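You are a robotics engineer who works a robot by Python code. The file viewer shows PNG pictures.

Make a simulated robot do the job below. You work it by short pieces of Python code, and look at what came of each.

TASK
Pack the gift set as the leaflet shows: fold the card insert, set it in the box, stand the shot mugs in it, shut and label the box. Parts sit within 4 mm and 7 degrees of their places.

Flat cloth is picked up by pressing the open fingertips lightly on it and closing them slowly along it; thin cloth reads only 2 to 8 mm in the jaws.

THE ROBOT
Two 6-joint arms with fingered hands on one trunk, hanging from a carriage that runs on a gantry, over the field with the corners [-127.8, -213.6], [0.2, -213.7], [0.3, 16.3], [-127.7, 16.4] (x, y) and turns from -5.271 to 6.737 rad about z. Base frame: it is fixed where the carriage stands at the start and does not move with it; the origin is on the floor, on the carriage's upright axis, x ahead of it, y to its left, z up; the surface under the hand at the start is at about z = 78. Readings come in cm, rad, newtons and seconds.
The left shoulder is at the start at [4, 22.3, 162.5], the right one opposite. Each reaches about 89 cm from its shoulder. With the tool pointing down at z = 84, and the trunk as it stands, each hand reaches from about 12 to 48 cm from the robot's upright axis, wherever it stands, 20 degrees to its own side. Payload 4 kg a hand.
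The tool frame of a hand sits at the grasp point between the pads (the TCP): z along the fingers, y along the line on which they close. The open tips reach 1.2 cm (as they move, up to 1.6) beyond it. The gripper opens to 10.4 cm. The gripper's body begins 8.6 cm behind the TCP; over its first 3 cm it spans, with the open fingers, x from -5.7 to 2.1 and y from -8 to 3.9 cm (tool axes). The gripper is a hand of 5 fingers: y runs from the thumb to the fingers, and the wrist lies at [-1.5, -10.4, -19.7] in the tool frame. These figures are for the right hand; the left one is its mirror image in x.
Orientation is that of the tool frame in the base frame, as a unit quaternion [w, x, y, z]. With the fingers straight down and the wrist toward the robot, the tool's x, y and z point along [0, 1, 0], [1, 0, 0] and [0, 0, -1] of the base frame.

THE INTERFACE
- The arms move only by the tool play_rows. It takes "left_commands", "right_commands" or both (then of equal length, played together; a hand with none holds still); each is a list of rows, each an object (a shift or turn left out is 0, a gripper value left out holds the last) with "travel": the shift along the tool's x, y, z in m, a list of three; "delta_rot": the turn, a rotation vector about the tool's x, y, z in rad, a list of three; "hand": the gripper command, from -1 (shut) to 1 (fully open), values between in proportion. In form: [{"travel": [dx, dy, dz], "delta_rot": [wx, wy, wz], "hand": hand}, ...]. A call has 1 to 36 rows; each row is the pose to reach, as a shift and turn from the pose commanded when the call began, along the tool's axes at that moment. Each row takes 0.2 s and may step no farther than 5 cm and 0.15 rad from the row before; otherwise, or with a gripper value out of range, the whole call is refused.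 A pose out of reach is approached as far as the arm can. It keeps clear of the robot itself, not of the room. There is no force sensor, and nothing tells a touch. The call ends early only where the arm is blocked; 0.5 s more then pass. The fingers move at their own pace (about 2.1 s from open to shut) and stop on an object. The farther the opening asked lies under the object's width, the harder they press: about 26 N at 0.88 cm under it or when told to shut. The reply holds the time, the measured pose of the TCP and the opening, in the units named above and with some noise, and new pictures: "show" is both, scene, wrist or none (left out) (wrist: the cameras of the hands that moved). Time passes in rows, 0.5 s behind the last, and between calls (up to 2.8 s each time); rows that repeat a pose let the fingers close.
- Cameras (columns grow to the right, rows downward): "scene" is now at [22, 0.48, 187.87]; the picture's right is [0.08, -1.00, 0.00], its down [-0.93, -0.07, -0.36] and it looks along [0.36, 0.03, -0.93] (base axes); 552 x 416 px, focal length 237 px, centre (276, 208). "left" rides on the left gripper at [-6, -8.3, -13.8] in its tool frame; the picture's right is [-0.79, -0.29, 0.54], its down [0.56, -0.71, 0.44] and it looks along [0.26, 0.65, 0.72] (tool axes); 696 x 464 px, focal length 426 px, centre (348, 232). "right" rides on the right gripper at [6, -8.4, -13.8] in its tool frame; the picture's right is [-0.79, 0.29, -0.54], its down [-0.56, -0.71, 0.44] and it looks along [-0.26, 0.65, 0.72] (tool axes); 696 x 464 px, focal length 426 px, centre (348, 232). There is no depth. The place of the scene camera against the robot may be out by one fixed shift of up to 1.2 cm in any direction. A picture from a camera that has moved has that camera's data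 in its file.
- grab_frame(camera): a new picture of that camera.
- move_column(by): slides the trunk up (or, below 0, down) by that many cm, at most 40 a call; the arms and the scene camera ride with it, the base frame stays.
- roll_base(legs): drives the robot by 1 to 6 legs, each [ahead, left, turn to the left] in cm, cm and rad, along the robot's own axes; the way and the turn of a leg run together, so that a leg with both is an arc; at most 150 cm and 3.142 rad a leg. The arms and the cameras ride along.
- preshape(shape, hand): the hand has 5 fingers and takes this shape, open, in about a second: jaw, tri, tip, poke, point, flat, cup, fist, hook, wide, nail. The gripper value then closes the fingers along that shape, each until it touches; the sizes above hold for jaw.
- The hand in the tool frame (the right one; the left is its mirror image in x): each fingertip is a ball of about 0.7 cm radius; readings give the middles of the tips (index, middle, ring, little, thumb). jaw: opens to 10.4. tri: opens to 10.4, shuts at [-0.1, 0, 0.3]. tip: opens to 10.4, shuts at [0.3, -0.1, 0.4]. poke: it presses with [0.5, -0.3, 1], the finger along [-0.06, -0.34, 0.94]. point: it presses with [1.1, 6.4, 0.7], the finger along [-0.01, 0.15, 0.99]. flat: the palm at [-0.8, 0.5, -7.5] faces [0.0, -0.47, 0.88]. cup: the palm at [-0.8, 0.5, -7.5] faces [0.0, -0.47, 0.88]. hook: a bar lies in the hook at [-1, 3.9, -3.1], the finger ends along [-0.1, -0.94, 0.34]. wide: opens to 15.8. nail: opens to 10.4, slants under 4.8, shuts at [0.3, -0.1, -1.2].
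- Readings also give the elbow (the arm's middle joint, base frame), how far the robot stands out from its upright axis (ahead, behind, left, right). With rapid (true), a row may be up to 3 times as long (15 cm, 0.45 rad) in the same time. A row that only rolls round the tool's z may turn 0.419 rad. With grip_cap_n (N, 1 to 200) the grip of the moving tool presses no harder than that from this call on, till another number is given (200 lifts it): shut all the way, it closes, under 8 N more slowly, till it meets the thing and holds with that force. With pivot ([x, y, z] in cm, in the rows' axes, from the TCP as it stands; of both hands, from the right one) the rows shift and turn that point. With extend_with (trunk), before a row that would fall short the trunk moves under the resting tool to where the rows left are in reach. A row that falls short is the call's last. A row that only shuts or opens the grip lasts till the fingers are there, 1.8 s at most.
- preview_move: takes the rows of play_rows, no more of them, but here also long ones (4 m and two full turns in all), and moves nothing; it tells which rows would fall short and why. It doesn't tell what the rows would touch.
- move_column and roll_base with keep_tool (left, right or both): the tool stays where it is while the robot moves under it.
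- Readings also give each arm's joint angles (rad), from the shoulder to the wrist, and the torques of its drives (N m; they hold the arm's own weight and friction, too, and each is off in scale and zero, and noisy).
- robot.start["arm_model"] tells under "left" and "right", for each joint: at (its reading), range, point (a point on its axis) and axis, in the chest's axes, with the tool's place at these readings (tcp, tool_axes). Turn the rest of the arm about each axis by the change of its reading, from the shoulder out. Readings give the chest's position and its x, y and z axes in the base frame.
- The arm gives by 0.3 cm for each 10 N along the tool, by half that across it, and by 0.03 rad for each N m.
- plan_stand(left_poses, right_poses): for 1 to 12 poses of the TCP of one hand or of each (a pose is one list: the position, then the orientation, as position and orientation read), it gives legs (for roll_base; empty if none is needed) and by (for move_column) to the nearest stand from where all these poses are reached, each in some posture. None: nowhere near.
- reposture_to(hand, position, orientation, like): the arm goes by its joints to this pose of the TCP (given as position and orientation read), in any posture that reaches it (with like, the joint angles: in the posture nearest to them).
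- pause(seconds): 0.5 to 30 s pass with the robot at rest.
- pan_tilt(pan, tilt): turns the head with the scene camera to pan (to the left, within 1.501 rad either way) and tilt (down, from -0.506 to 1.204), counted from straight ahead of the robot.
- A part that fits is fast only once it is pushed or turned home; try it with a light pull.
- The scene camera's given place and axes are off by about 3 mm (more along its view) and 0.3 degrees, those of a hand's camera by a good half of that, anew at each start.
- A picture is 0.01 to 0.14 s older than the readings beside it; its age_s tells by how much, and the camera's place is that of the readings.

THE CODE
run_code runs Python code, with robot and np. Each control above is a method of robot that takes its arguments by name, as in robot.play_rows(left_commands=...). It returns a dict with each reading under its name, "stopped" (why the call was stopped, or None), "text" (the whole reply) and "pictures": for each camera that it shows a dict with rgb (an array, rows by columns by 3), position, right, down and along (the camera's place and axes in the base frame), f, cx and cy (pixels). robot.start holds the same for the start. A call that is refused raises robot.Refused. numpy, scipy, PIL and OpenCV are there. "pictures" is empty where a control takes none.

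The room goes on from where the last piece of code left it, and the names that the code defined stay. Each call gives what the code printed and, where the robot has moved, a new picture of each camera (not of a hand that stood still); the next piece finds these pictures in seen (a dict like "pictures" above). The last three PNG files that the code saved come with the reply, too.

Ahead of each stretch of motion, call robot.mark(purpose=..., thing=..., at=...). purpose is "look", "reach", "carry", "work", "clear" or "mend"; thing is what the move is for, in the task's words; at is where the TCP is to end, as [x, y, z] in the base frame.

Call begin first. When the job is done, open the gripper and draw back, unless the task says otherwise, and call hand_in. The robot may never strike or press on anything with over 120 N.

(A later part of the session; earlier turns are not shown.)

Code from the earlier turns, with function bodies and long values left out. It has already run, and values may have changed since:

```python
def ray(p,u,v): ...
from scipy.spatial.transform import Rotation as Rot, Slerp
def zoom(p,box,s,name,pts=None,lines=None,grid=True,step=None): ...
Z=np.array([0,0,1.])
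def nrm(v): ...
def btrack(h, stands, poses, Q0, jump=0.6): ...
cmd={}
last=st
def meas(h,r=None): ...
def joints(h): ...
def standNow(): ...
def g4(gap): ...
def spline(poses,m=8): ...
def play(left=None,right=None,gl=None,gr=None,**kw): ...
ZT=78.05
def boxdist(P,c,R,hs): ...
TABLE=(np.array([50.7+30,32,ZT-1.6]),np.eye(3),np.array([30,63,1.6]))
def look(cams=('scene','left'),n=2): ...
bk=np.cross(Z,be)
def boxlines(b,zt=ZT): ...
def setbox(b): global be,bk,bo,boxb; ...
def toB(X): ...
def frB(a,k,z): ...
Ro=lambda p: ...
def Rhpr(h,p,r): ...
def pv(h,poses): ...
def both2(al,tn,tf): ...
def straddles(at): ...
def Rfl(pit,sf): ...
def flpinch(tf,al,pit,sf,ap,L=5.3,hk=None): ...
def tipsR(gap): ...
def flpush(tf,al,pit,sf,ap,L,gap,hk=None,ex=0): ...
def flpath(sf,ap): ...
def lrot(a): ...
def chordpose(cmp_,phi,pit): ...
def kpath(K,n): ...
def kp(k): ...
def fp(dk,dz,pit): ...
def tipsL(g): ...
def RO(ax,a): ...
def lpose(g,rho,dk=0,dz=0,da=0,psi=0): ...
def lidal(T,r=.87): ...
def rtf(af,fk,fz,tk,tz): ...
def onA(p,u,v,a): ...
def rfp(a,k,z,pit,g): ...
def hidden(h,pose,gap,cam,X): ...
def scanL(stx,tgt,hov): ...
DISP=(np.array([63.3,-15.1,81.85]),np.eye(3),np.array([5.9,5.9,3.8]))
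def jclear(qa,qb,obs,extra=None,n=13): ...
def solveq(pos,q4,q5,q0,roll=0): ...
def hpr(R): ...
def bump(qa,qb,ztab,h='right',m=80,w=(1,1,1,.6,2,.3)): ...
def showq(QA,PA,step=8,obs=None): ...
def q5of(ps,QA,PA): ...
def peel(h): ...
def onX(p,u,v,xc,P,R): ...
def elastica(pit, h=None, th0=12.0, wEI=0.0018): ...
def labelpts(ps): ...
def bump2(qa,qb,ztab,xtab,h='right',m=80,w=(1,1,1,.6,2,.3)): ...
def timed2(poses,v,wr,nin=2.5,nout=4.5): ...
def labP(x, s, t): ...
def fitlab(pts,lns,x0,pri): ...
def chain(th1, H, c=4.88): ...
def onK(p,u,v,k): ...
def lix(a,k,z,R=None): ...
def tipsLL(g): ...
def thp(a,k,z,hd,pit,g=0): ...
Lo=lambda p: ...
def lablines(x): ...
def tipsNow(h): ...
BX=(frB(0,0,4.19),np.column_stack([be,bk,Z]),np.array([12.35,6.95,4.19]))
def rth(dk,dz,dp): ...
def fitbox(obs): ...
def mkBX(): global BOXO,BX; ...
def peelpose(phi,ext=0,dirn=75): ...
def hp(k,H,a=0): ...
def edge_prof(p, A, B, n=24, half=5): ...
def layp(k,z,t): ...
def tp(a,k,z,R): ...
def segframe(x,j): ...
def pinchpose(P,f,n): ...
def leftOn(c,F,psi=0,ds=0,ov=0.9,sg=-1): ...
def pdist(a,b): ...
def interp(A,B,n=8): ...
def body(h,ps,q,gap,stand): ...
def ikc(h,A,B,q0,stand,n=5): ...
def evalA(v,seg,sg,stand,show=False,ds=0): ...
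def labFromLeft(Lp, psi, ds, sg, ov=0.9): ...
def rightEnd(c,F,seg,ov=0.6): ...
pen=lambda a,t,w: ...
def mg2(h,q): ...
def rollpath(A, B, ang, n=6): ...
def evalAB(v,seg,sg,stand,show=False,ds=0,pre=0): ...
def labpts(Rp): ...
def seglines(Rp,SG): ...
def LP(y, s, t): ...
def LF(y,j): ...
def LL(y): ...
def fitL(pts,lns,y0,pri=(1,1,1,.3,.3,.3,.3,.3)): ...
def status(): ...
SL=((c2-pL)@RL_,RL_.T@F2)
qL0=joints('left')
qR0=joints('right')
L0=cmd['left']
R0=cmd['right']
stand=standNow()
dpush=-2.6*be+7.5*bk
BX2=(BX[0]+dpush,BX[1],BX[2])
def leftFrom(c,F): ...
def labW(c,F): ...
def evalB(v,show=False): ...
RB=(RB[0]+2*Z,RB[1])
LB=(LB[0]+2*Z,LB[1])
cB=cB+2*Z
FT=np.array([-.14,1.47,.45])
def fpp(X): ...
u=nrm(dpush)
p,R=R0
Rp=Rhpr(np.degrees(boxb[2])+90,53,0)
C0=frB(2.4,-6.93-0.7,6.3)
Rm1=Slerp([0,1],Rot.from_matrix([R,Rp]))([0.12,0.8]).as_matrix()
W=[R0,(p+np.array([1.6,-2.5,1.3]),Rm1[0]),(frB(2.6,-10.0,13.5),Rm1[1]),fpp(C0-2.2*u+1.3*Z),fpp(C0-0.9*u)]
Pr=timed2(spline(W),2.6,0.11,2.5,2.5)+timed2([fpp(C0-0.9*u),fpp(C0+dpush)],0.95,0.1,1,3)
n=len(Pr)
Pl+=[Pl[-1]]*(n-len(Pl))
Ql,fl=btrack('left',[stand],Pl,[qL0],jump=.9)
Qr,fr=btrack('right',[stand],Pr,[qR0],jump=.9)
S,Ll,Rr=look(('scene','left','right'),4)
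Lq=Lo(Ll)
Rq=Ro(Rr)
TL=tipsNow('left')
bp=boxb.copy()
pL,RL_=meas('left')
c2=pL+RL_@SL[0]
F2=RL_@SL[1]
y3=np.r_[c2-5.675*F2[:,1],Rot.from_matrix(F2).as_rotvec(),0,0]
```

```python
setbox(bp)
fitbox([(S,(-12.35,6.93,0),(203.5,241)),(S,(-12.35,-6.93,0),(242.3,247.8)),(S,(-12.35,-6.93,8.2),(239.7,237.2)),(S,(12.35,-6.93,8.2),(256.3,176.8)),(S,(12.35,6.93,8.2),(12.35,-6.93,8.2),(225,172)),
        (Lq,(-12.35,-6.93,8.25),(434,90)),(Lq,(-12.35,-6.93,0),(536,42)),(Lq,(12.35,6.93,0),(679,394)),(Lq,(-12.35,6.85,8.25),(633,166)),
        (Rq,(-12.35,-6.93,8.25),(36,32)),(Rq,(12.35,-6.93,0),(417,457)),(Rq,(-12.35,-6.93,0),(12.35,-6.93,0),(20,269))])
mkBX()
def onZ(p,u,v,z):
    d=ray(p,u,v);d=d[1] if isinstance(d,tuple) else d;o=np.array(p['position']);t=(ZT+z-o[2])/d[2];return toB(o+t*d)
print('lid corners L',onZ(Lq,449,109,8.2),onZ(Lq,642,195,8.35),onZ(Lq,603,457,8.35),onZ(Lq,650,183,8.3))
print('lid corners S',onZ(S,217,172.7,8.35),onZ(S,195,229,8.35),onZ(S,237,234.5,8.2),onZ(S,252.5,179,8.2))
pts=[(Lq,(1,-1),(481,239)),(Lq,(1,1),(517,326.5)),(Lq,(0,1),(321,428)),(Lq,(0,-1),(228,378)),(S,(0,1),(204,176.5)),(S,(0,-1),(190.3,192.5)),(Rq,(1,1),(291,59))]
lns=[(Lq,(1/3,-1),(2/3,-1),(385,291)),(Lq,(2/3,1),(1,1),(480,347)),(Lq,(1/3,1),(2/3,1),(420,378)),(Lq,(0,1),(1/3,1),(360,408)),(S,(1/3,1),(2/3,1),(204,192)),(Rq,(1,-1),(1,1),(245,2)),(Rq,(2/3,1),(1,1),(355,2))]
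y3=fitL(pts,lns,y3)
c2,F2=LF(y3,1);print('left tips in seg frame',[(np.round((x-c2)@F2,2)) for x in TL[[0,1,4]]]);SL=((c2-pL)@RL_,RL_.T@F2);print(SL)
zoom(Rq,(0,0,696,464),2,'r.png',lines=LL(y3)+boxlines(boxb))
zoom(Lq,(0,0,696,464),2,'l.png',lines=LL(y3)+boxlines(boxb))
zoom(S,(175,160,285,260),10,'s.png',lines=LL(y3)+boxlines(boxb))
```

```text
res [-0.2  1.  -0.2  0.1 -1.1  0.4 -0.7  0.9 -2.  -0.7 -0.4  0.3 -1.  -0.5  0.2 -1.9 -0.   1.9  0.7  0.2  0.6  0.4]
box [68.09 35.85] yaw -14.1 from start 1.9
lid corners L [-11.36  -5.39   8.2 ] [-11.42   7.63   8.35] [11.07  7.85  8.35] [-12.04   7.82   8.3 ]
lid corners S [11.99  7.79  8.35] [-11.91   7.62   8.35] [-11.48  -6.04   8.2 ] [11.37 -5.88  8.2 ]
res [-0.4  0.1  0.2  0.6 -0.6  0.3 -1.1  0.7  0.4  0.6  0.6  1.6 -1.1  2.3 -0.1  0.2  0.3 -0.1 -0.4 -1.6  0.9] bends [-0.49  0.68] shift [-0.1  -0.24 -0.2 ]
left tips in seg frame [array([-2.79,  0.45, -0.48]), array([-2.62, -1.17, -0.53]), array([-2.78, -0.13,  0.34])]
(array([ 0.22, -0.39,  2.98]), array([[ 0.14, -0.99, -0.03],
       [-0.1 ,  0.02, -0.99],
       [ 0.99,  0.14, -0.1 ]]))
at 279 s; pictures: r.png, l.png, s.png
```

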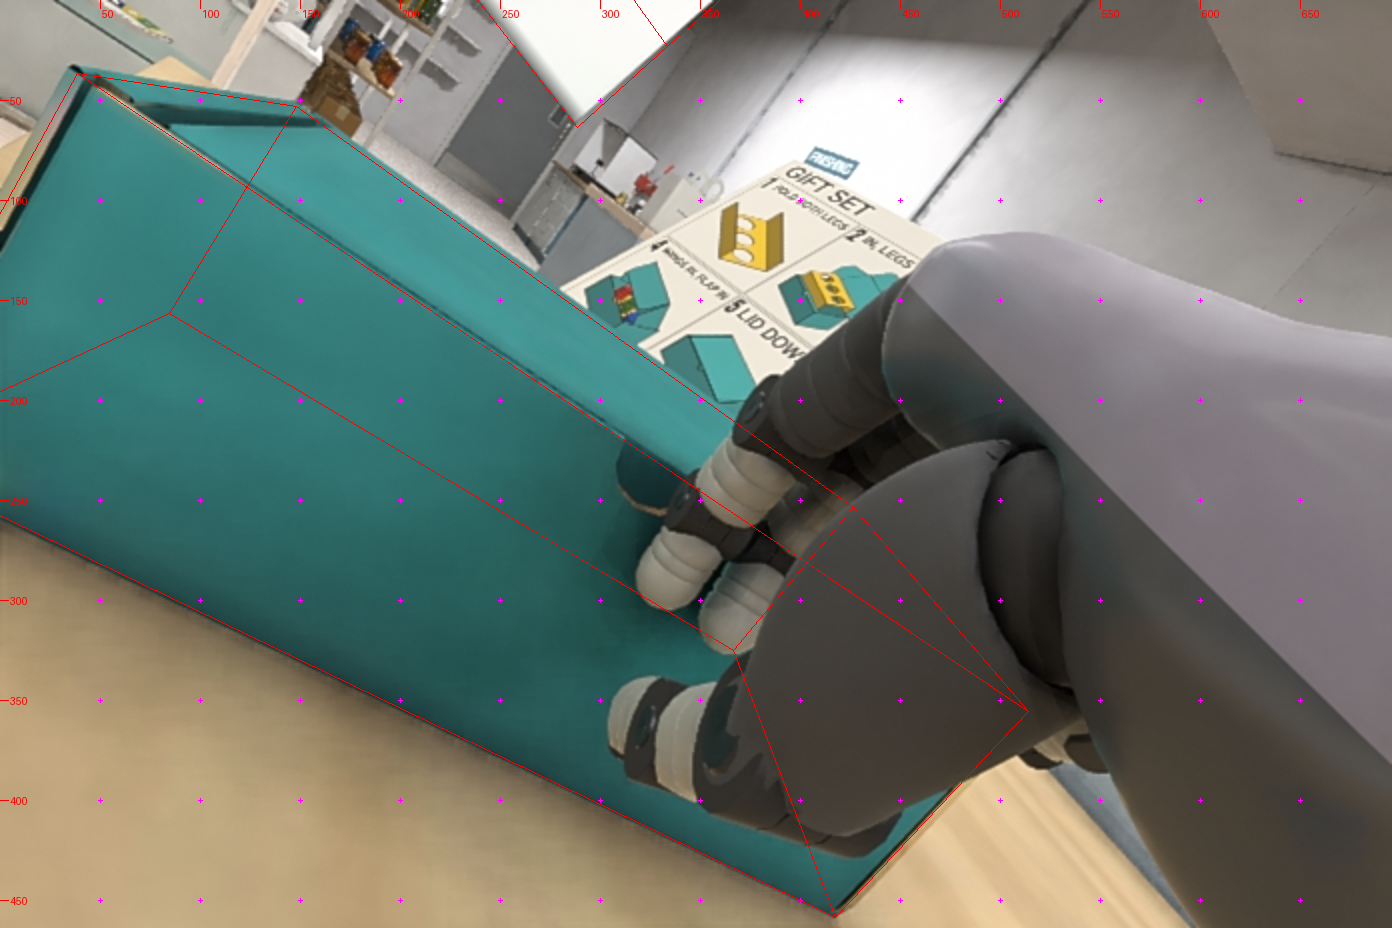

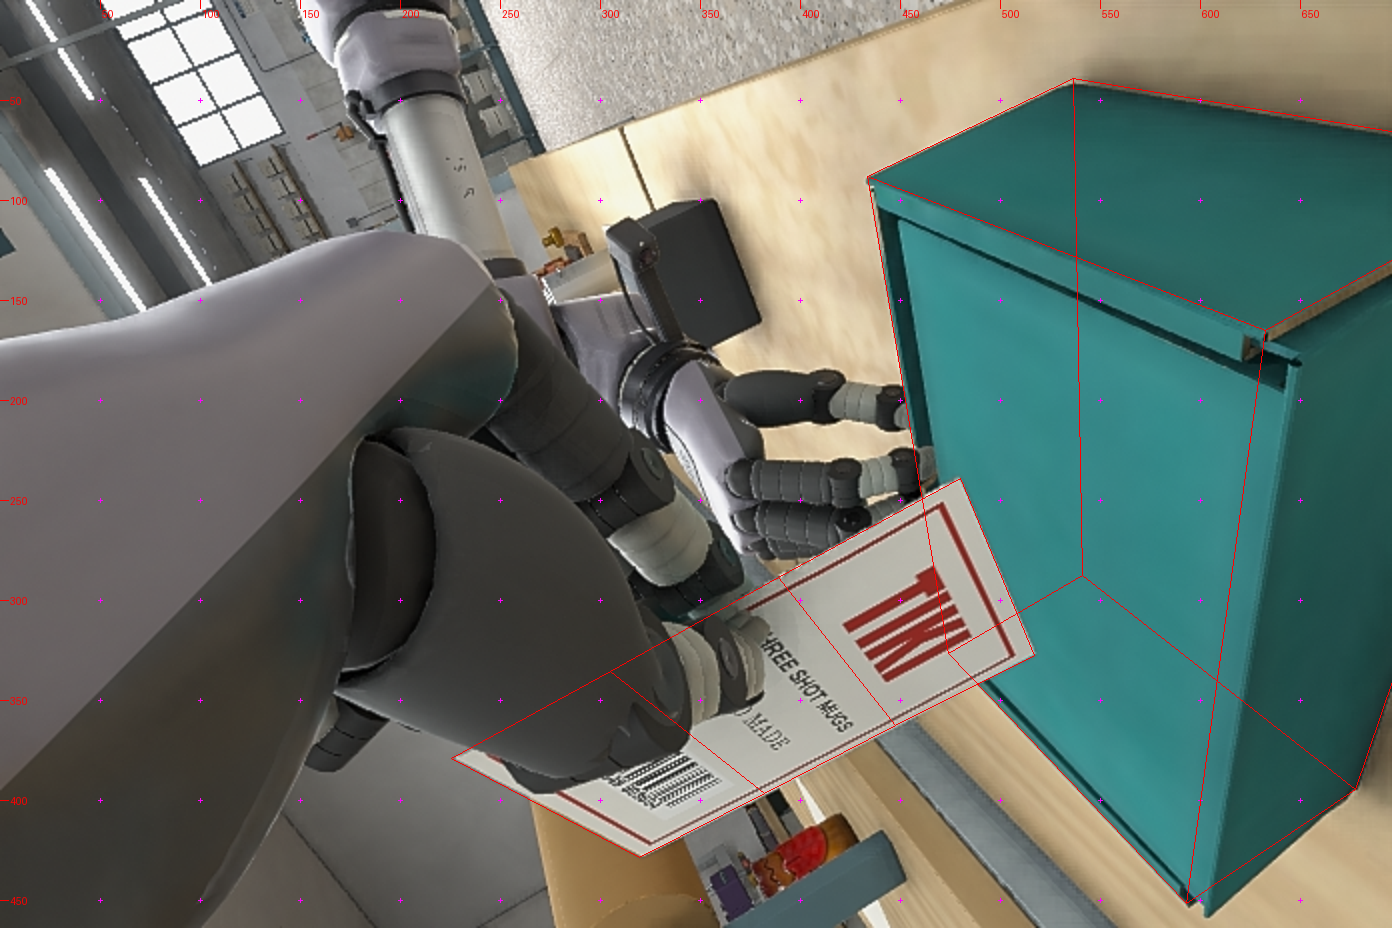

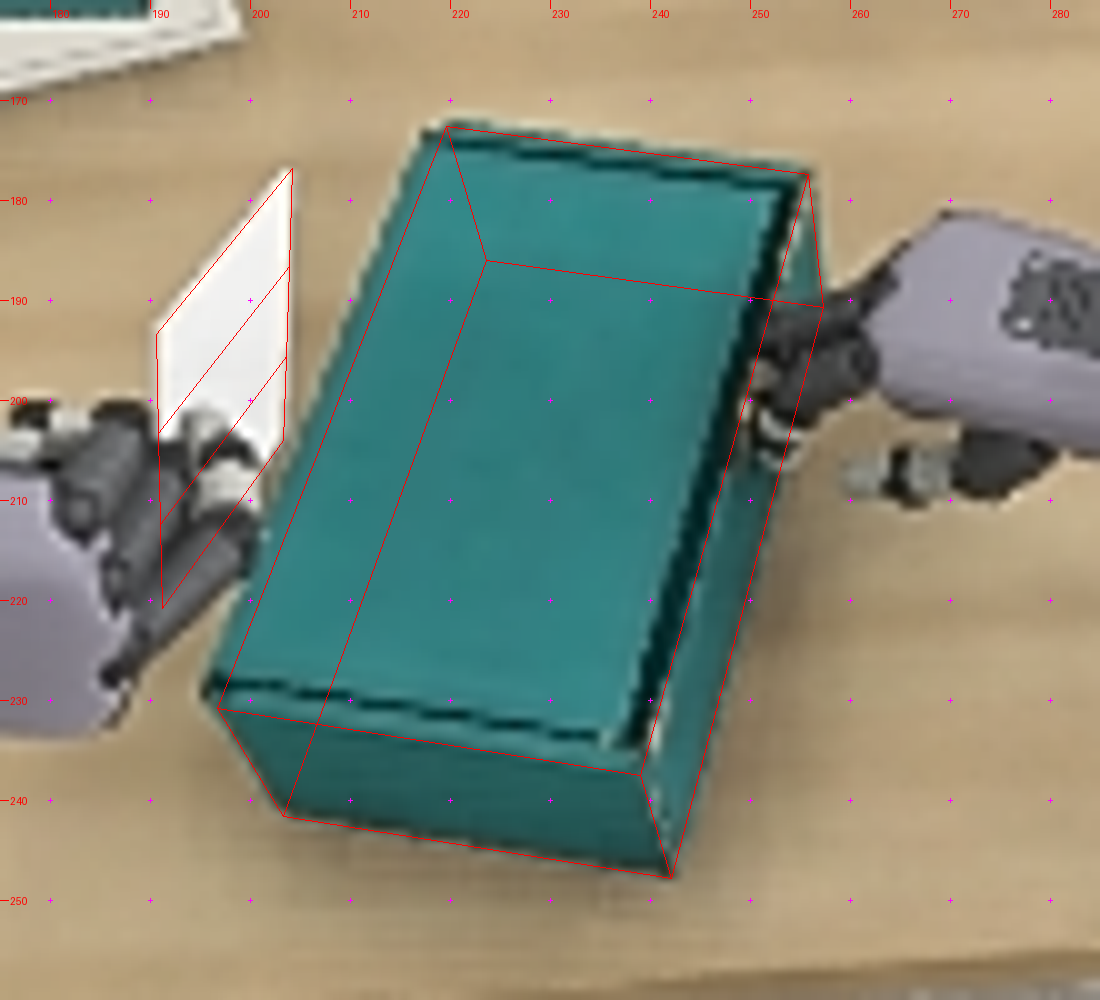

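```python
qL0=joints('left');qR0=joints('right');L0=cmd['left'];R0=cmd['right'];stand=standNow()
c1,F1=LF(y3,0);RB=rightEnd(c1,F1,0,0.55);print(hpr(RB[1]),RB[0])
RBp=(RB[0]-2.8*F1[:,1],RB[1])
p,R=R0;Rm1=Slerp([0,1],Rot.from_matrix([R,RB[1]]))([0.0,0.25,0.85]).as_matrix()
W=[R0,(p-1.3*bk+1.5*Z,Rm1[0]),(p-0.5*bk+9*Z,Rm1[1]),(RBp[0]+np.array([0.8,-5.5,0.3]),Rm1[2]),RBp]
Pr=timed2(spline(W),2.6,0.11,2.5,4);n=len(Pr)
Qr,fr=btrack('right',[stand],Pr+[RB],[qR0],jump=.9);print(fr,n)
bl=body('left',L0,qL0,0,stand);lw=labW(*LF(y3,1))
for i,ps in enumerate(Pr+[RB]):
    br=body('right',ps,Qr[i,0],2.5,stand)
    print(i,'hh %.1f lab-right %.1f'%(pdist(bl,br),pdist(br,lw)),'box r %.1f'%((boxdist(br[0],*BX)-br[1]).min()),Qr[i,0])
pv('right',Pr+[RB])
```

```text
[96. 60. 14.] [ 62.88  41.24 102.61]
[-1] 16
0 hh 17.8 lab-right 15.2 box r 0.6 [ 0.38  0.27  1.34  1.34 -0.92 -1.14]
1 hh 17.7 lab-right 15.5 box r 1.3 [ 0.36  0.29  1.4   1.32 -0.93 -1.08]
2 hh 16.7 lab-right 14.7 box r 2.5 [ 0.37  0.29  1.47  1.27 -0.96 -0.98]
3 hh 15.9 lab-right 13.7 box r 4.6 [ 0.39  0.3   1.52  1.22 -1.01 -0.87]
4 hh 15.3 lab-right 12.7 box r 6.3 [ 0.42  0.29  1.56  1.17 -1.06 -0.77]
5 hh 14.5 lab-right 11.5 box r 7.9 [ 0.45  0.28  1.59  1.12 -1.12 -0.68]
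6 hh 13.4 lab-right 10.2 box r 9.7 [ 0.48  0.26  1.63  1.07 -1.18 -0.6 ]
7 hh 12.3 lab-right 8.9 box r 11.6 [ 0.52  0.23  1.66  1.03 -1.23 -0.53]
8 hh 11.3 lab-right 7.6 box r 13.5 [ 0.55  0.2   1.68  0.98 -1.29 -0.47]
9 hh 10.5 lab-right 6.5 box r 15.3 [ 0.59  0.15  1.69  0.92 -1.34 -0.42]
10 hh 9.4 lab-right 5.7 box r 16.7 [ 0.63  0.09  1.68  0.86 -1.39 -0.38]
11 hh 7.8 lab-right 4.3 box r 17.3 [ 0.67  0.03  1.65  0.8  -1.41 -0.37]
12 hh 6.4 lab-right 3.1 box r 17.2 [ 0.69 -0.03  1.6   0.75 -1.42 -0.37]
13 hh 5.5 lab-right 2.6 box r 17.1 [ 0.71 -0.07  1.57  0.71 -1.41 -0.37]
14 hh 5.1 lab-right 2.2 box r 17.0 [ 0.72 -0.09  1.54  0.69 -1.4  -0.37]
15 hh 5.0 lab-right 1.9 box r 17.0 [ 0.73 -0.1   1.53  0.69 -1.4  -0.38]
16 hh 2.9 lab-right 1.3 box r 14.3 [ 0.69 -0.12  1.51  0.68 -1.35 -0.42]
preview right 17 every row is in reach
at 279 s; pictures: scene
```

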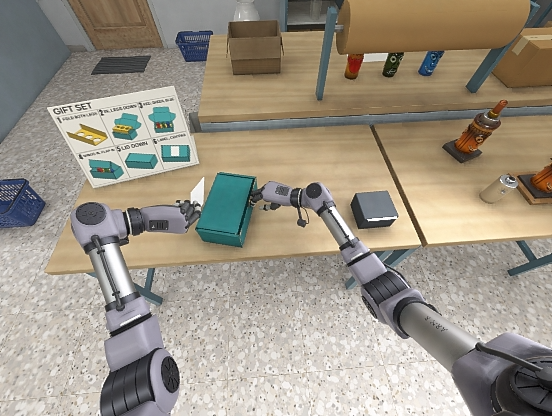

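```python
robot.mark(purpose='reach',thing='label',at=list(map(float,RBp[0])))
play(right=Pr,gr=[None]*4+[g4(2.5)]*(n-4))
S,Ll,Rr=look(('scene','left','right'),4);Lq=Lo(Ll);Rq=Ro(Rr)
TR=tipsNow('right');TL=tipsNow('left');print(last['right_finger_gap'],[(np.round((x-c1)@F1,2)) for x in TR[[0,1,4]]],meas('right')[0]-cmd['right'][0])
zoom(Rq,(50,200,500,464),3,'r.png',lines=LL(y3),pts=list(TR))
zoom(Lq,(100,200,560,464),3,'l.png',lines=LL(y3),pts=list(TR))
zoom(S,(165,150,245,230),12,'s.png',lines=LL(y3))
```

```text
2.49 [array([-0.73, -4.76,  1.85]), array([ 0.9 , -4.75,  1.87]), array([-0.09, -3.77, -2.03])] [-0.06 -0.19  0.11]
at 282 s; pictures: scene, right, r.png, l.png, s.png
```

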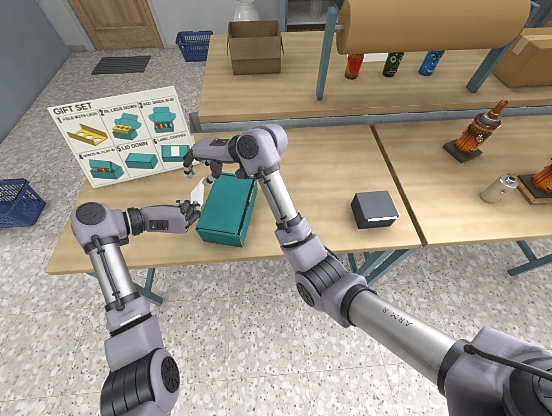

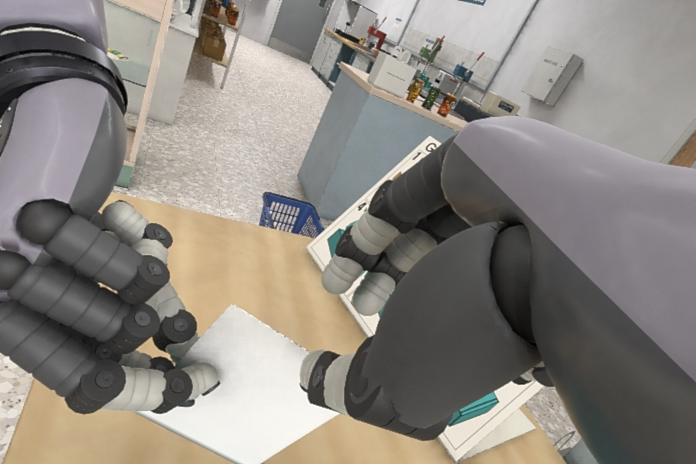

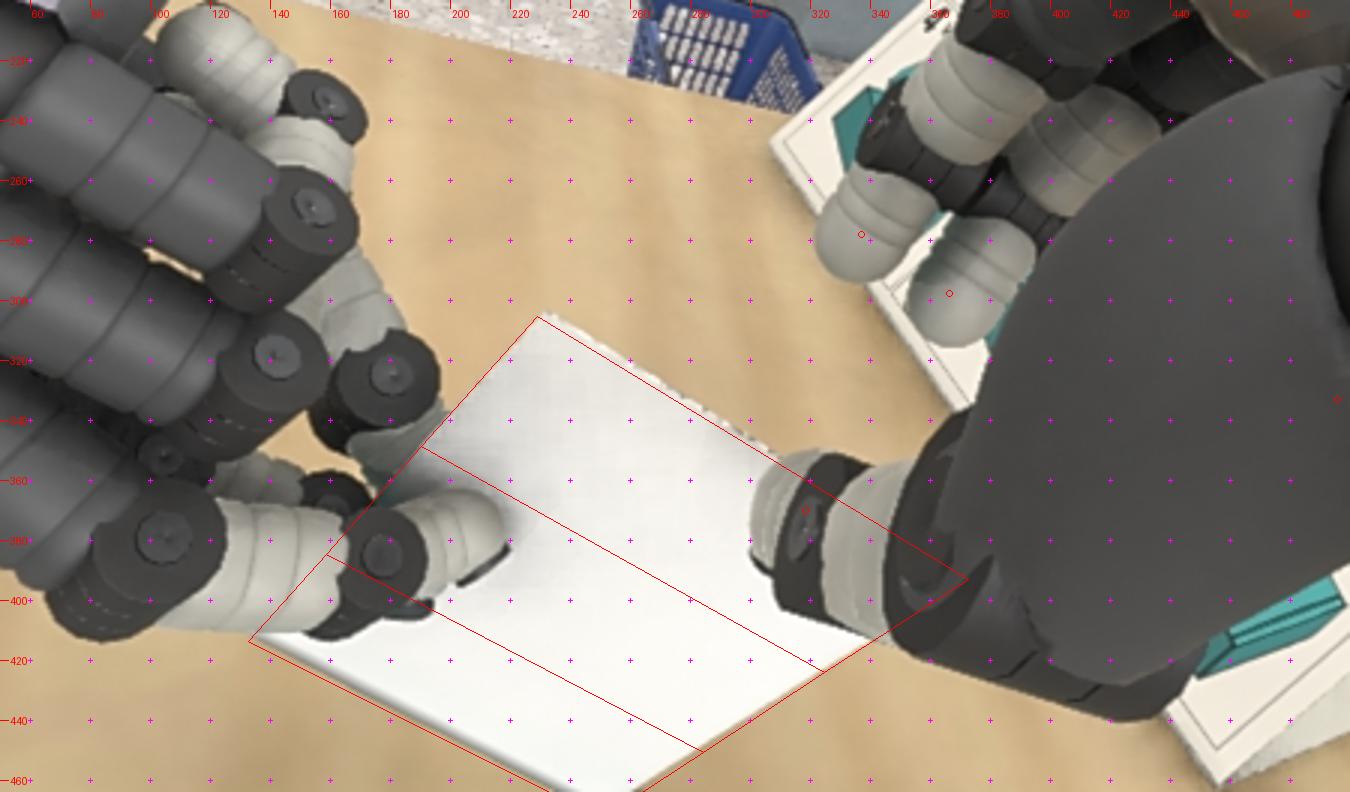

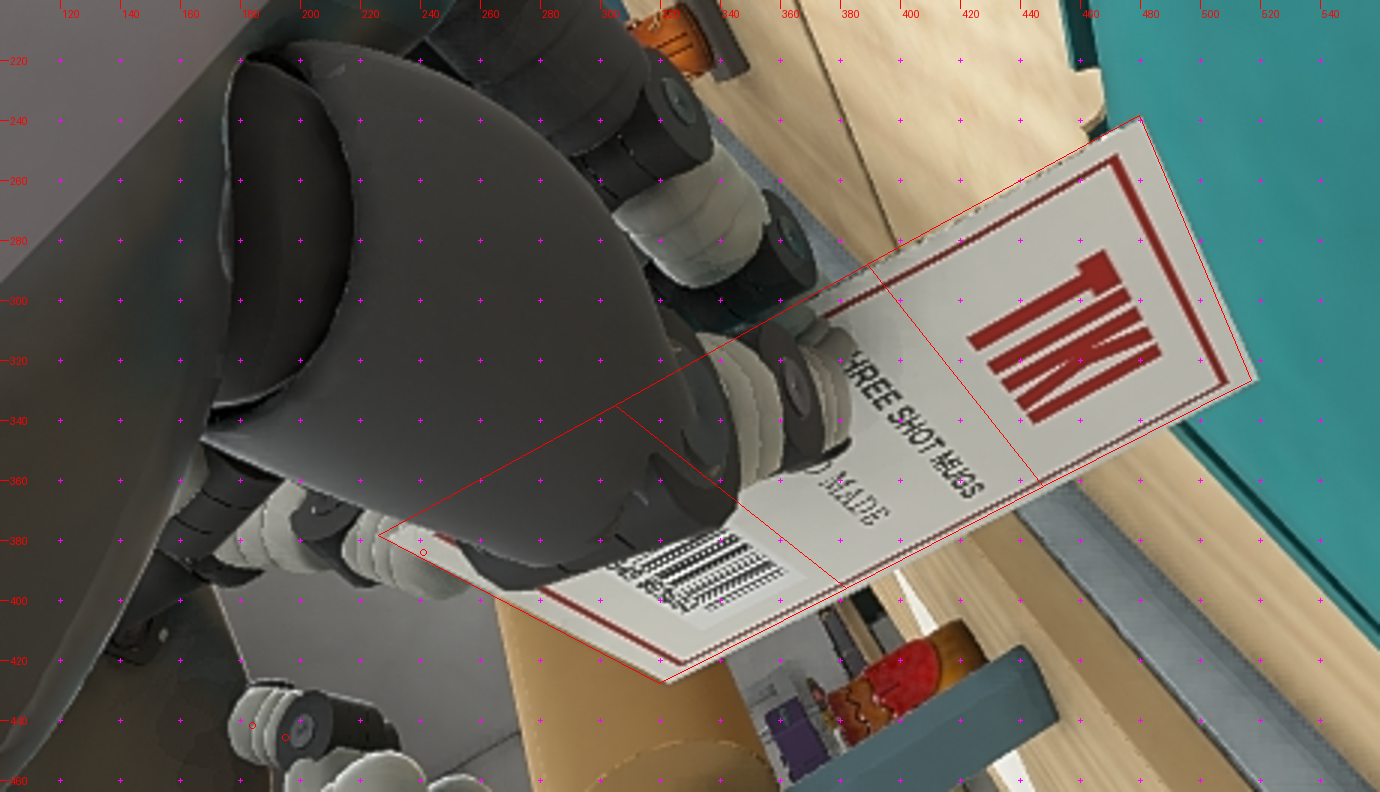

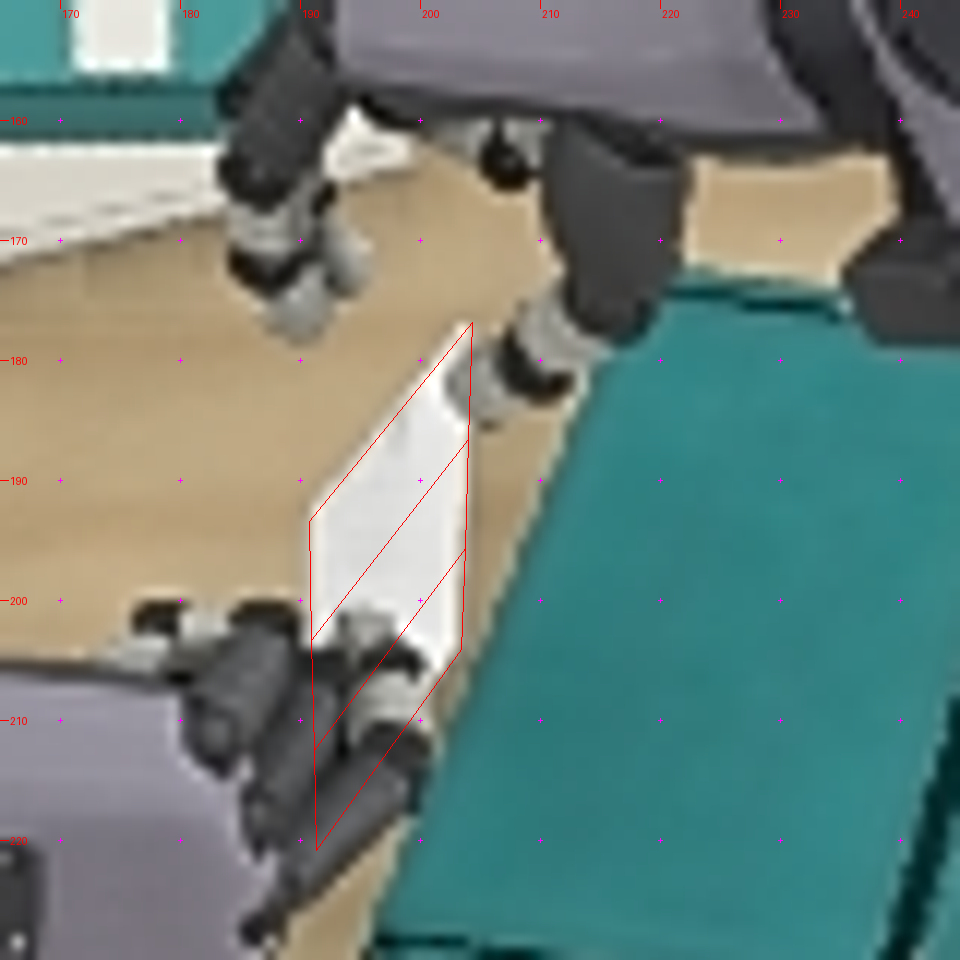

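```python
pts=[(Lq,(1,-1),(481,239.5)),(Lq,(1,1),(519,326.5)),(Lq,(0,1),(322,428)),(Lq,(0,-1),(228,378)),(S,(0,1),(204,176.5)),(Rq,(0,-1),(231.5,304)),(Rq,(1,-1),(135,412))]
lns=[(Lq,(1/3,-1),(2/3,-1),(385,291)),(Lq,(2/3,1),(1,1),(480,347)),(Lq,(1/3,1),(2/3,1),(420,378)),(Lq,(0,1),(1/3,1),(360,408)),(S,(1/3,1),(2/3,1),(204,192)),
     (Rq,(0,-1),(0,1),(280,332)),(Rq,(0,-1),(0,1),(306,349)),(Rq,(1,-1),(1,1),(230,459)),(Rq,(0,1),(1/3,1),(335,416)),(Rq,(1/3,1),(2/3,1),(300,438.5)),(Rq,(2/3,1),(1,1),(265,461))]
y3=fitL(pts,lns,y3);c1,F1=LF(y3,0)
RB=rightEnd(c1,F1,0,0.55);print(hpr(RB[1]),RB[0],[(np.round((x-c1)@F1,2)) for x in TR[[0,1,4]]])
RB=(RB[0]+np.array([0.05,0.15,-0.1]),RB[1])
P=timed2([cmd['right'],RB],0.8,0.1,2,2.5);print(len(P))
robot.mark(purpose='reach',thing='label',at=list(map(float,RB[0])))
play(right=P)
TR=tipsNow('right');tl=[(x-c1)@F1 for x in TR[[0,1,4]]];mid=((tl[0]+tl[1])/2+tl[2])/2;print(np.round(tl,2),mid)
if abs(mid[2])<0.4 and -1.55<mid[1]<-1.05 and abs(mid[0])<0.5:
    play(right=[cmd['right']],gr=-1)
S,Ll,Rr=look(('scene','left','right'),3);Lq=Lo(Ll);Rq=Ro(Rr)
TR=tipsNow('right');TL=tipsNow('left');print(last['right_finger_gap'],[(np.round((x-c1)@F1,2)) for x in TR[[0,1,4]]]);status()
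zoom(Rq,(50,200,500,464),3,'r.png',lines=LL(y3),pts=list(TR))
zoom(Lq,(100,200,560,464),3,'l.png',lines=LL(y3),pts=list(TR))
zoom(S,(165,150,245,230),12,'s.png',lines=LL(y3))
```

```text
res [-0.1  0.1  0.1  0.7 -0.3  0.8 -0.6  1.6  0.2  0.5 -0.4  0.1 -0.9 -0.2 -0.2 -0.   0.2 -0.4 -0.4 -1.1 -0.7 -0.6  0.3  0.4  0.3] bends [0.32 1.51] shift [ 0.06  0.09 -0.02]
[98. 61. 14.] [ 62.94  41.32 102.6 ] [array([-0.79, -4.8 ,  1.71]), array([ 0.84, -4.8 ,  1.73]), array([-0.14, -3.76, -2.16])]
6
[[-0.78 -1.82  2.01]
 [ 0.97 -1.74  2.05]
 [-0.04 -0.8  -1.83]] [ 0.03 -1.29  0.1 ]
0.0 [array([-0.66, -1.26,  0.59]), array([ 0.97, -1.26,  0.62]), array([-0.  , -1.02, -0.66])]
R dev [-0.06 -0.07  0.11] L dev [-0.08  0.15 -0.01] thumb [-0.03, -0.85, 0.37] Ltips [[-0.67, 0.26, 0.41], [1.04, 0.28, 0.45], [0.01, -0.56, 0.21]]
  tq L [19.49, -3.28, 0.27, 7.63, 0.73, 0.34, 0.0] R [20.31, -0.17, -0.83, 5.8, 0.31, 0.63, 0.13]
at 285 s; pictures: scene, right, r.png, l.png, s.png
```

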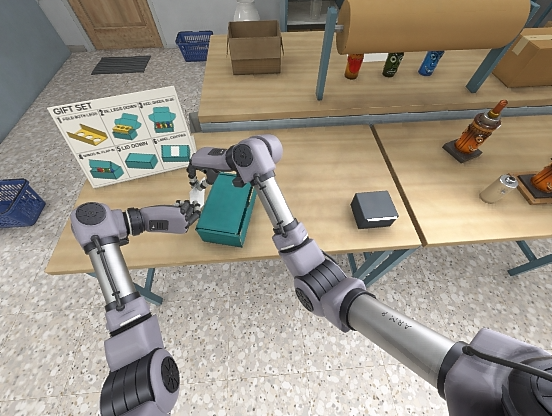

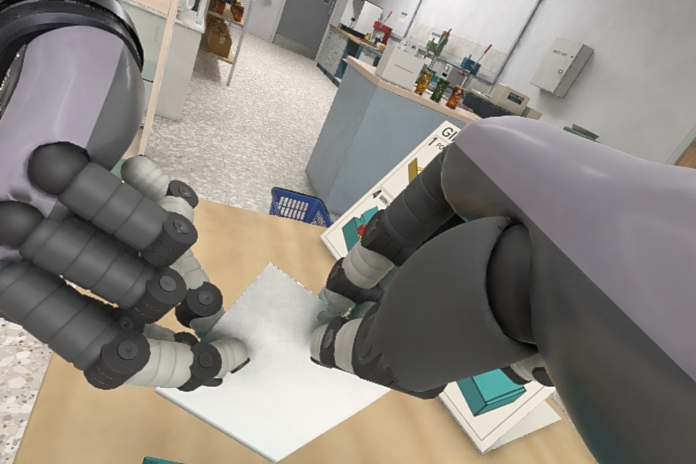

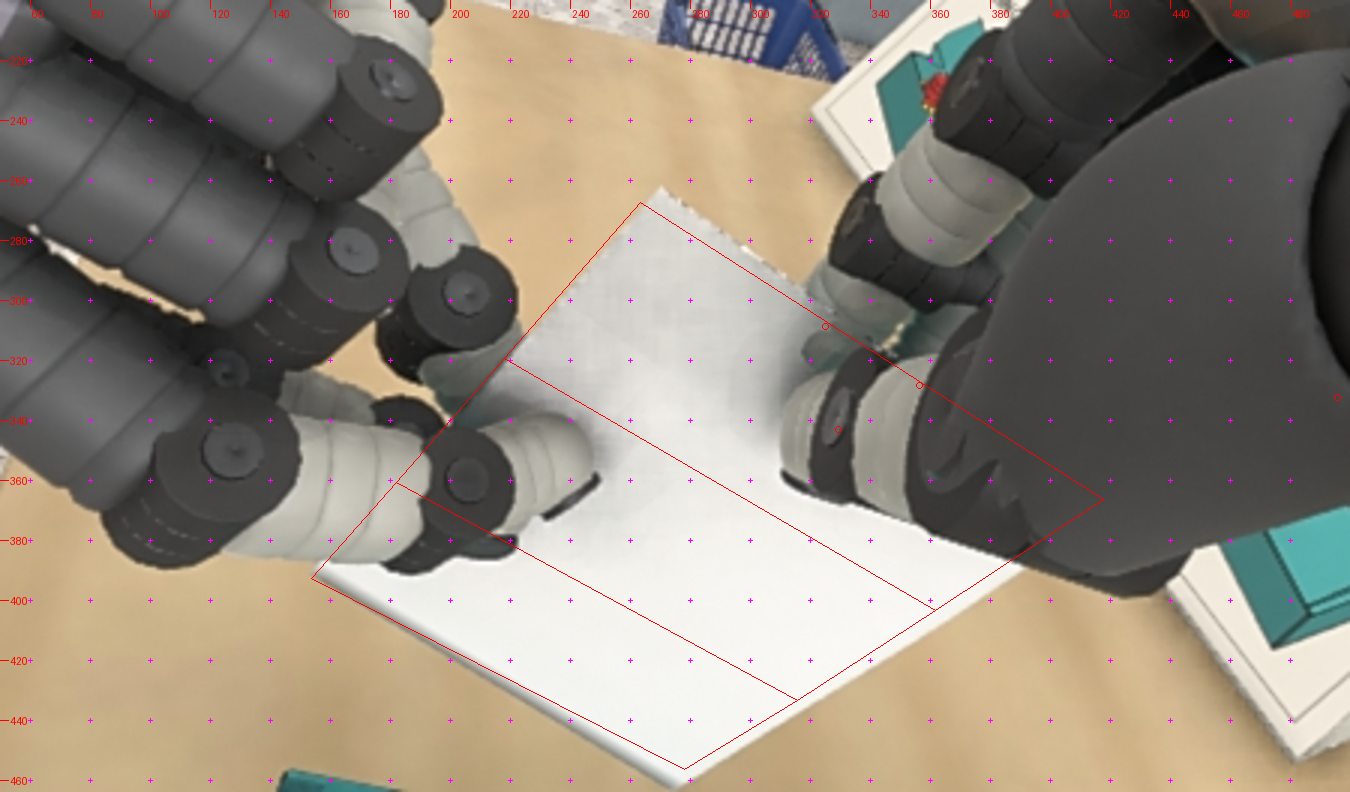

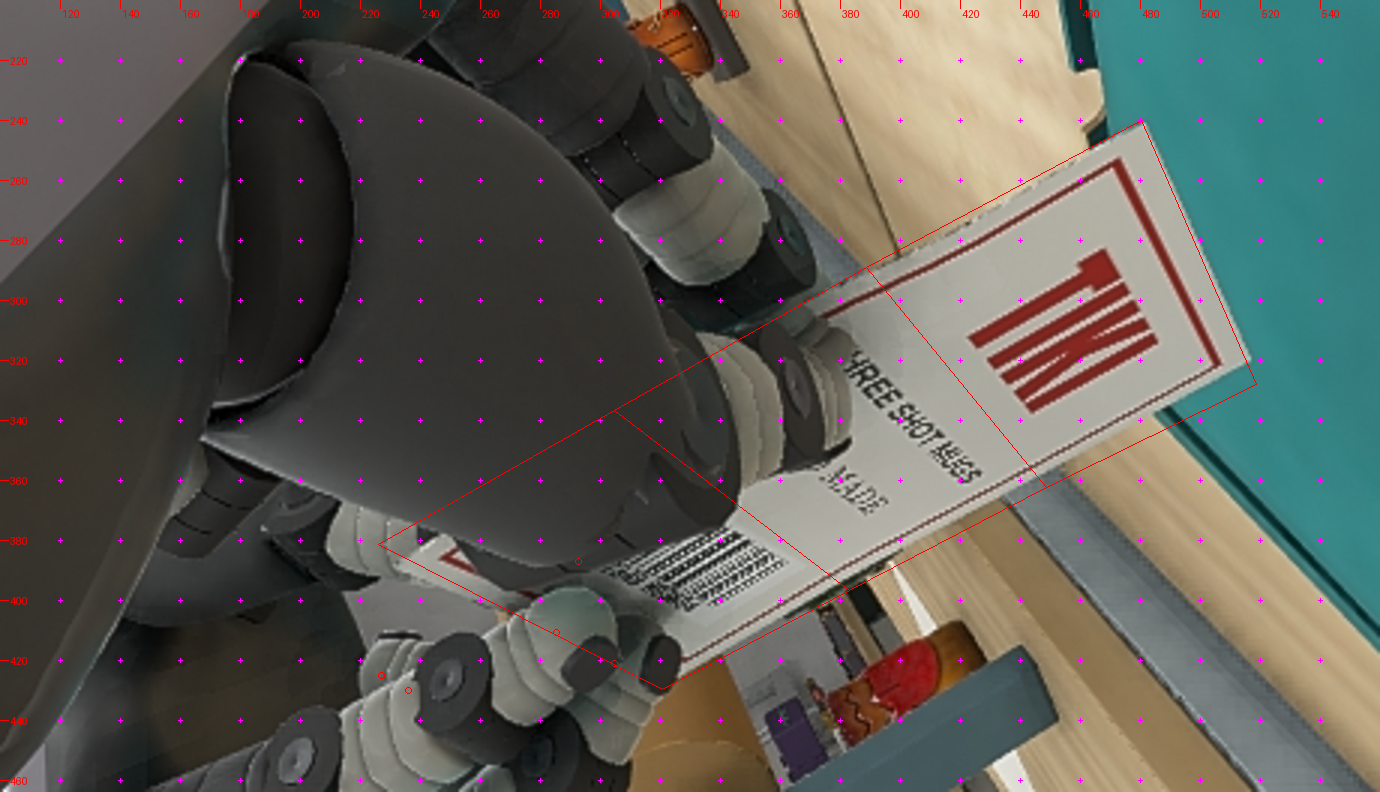

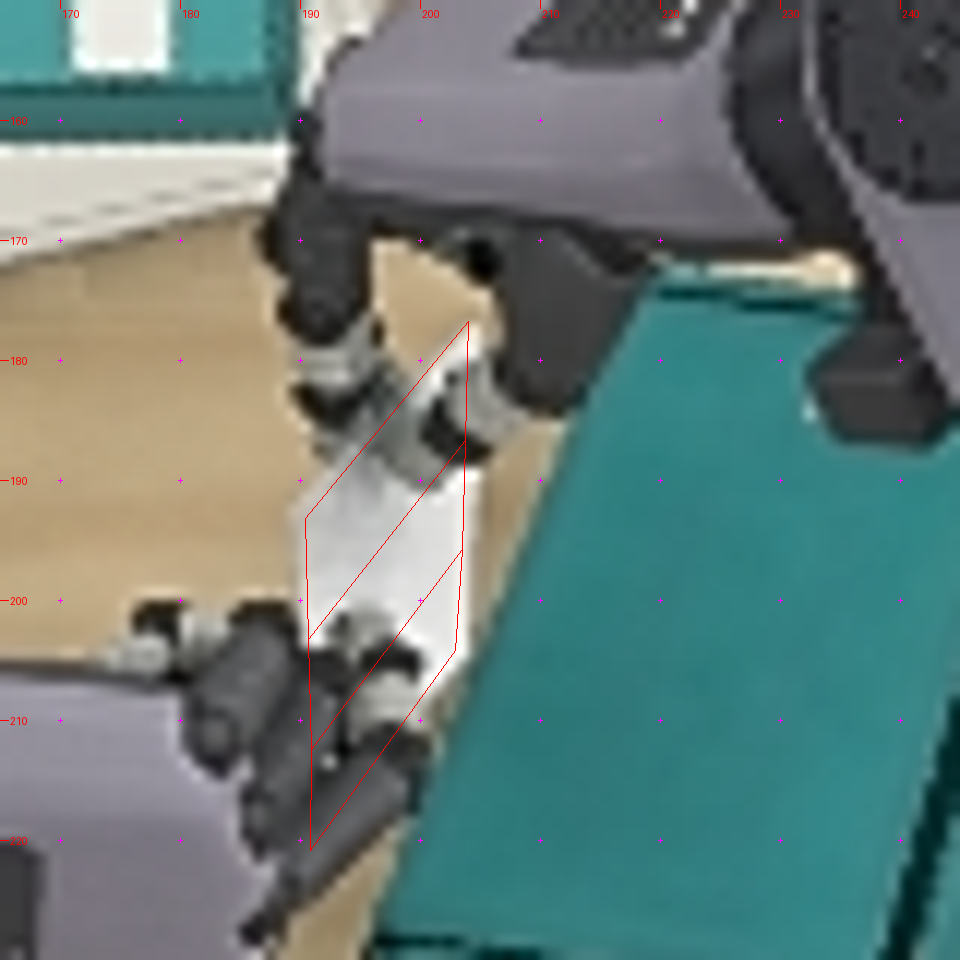

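```python
robot.mark(purpose='clear',thing='label',at=list(map(float,cmd['left'][0])))
play(left=[cmd['left']],gl=g4(0.6));status();print(last['left_finger_gap'])
S,Ll,Rr=look(('scene','left','right'),3);Lq=Lo(Ll);Rq=Ro(Rr)
TR=tipsNow('right');TL=tipsNow('left');c2,F2=LF(y3,1);print([(np.round((x-c2)@F2,2)) for x in TL[[0,1,4]]])
zoom(Rq,(50,200,500,464),3,'r.png',lines=LL(y3),pts=list(TL))
zoom(Lq,(100,200,560,464),3,'l.png',lines=LL(y3),pts=list(TL))
zoom(S,(165,150,245,230),12,'s.png',lines=LL(y3))
```

```text
R dev [-0.11 -0.03  0.  ] L dev [-0.03  0.11  0.05] thumb [-0.02, -0.55, 0.2] Ltips [[-0.65, 0.85, 0.48], [0.98, 0.89, 0.44], [0.06, -1.0, 0.24]]
  tq L [17.37, -1.92, 0.31, 7.03, 0.22, -0.11, 0.13] R [22.26, 0.78, -0.59, 6.57, 0.11, 1.11, 0.13]
0.52
[array([-2.83,  0.44, -1.21]), array([-2.6 , -1.08, -1.15]), array([-2.74, -0.17,  0.74])]
at 287 s; pictures: scene, left, r.png, l.png, s.png
```

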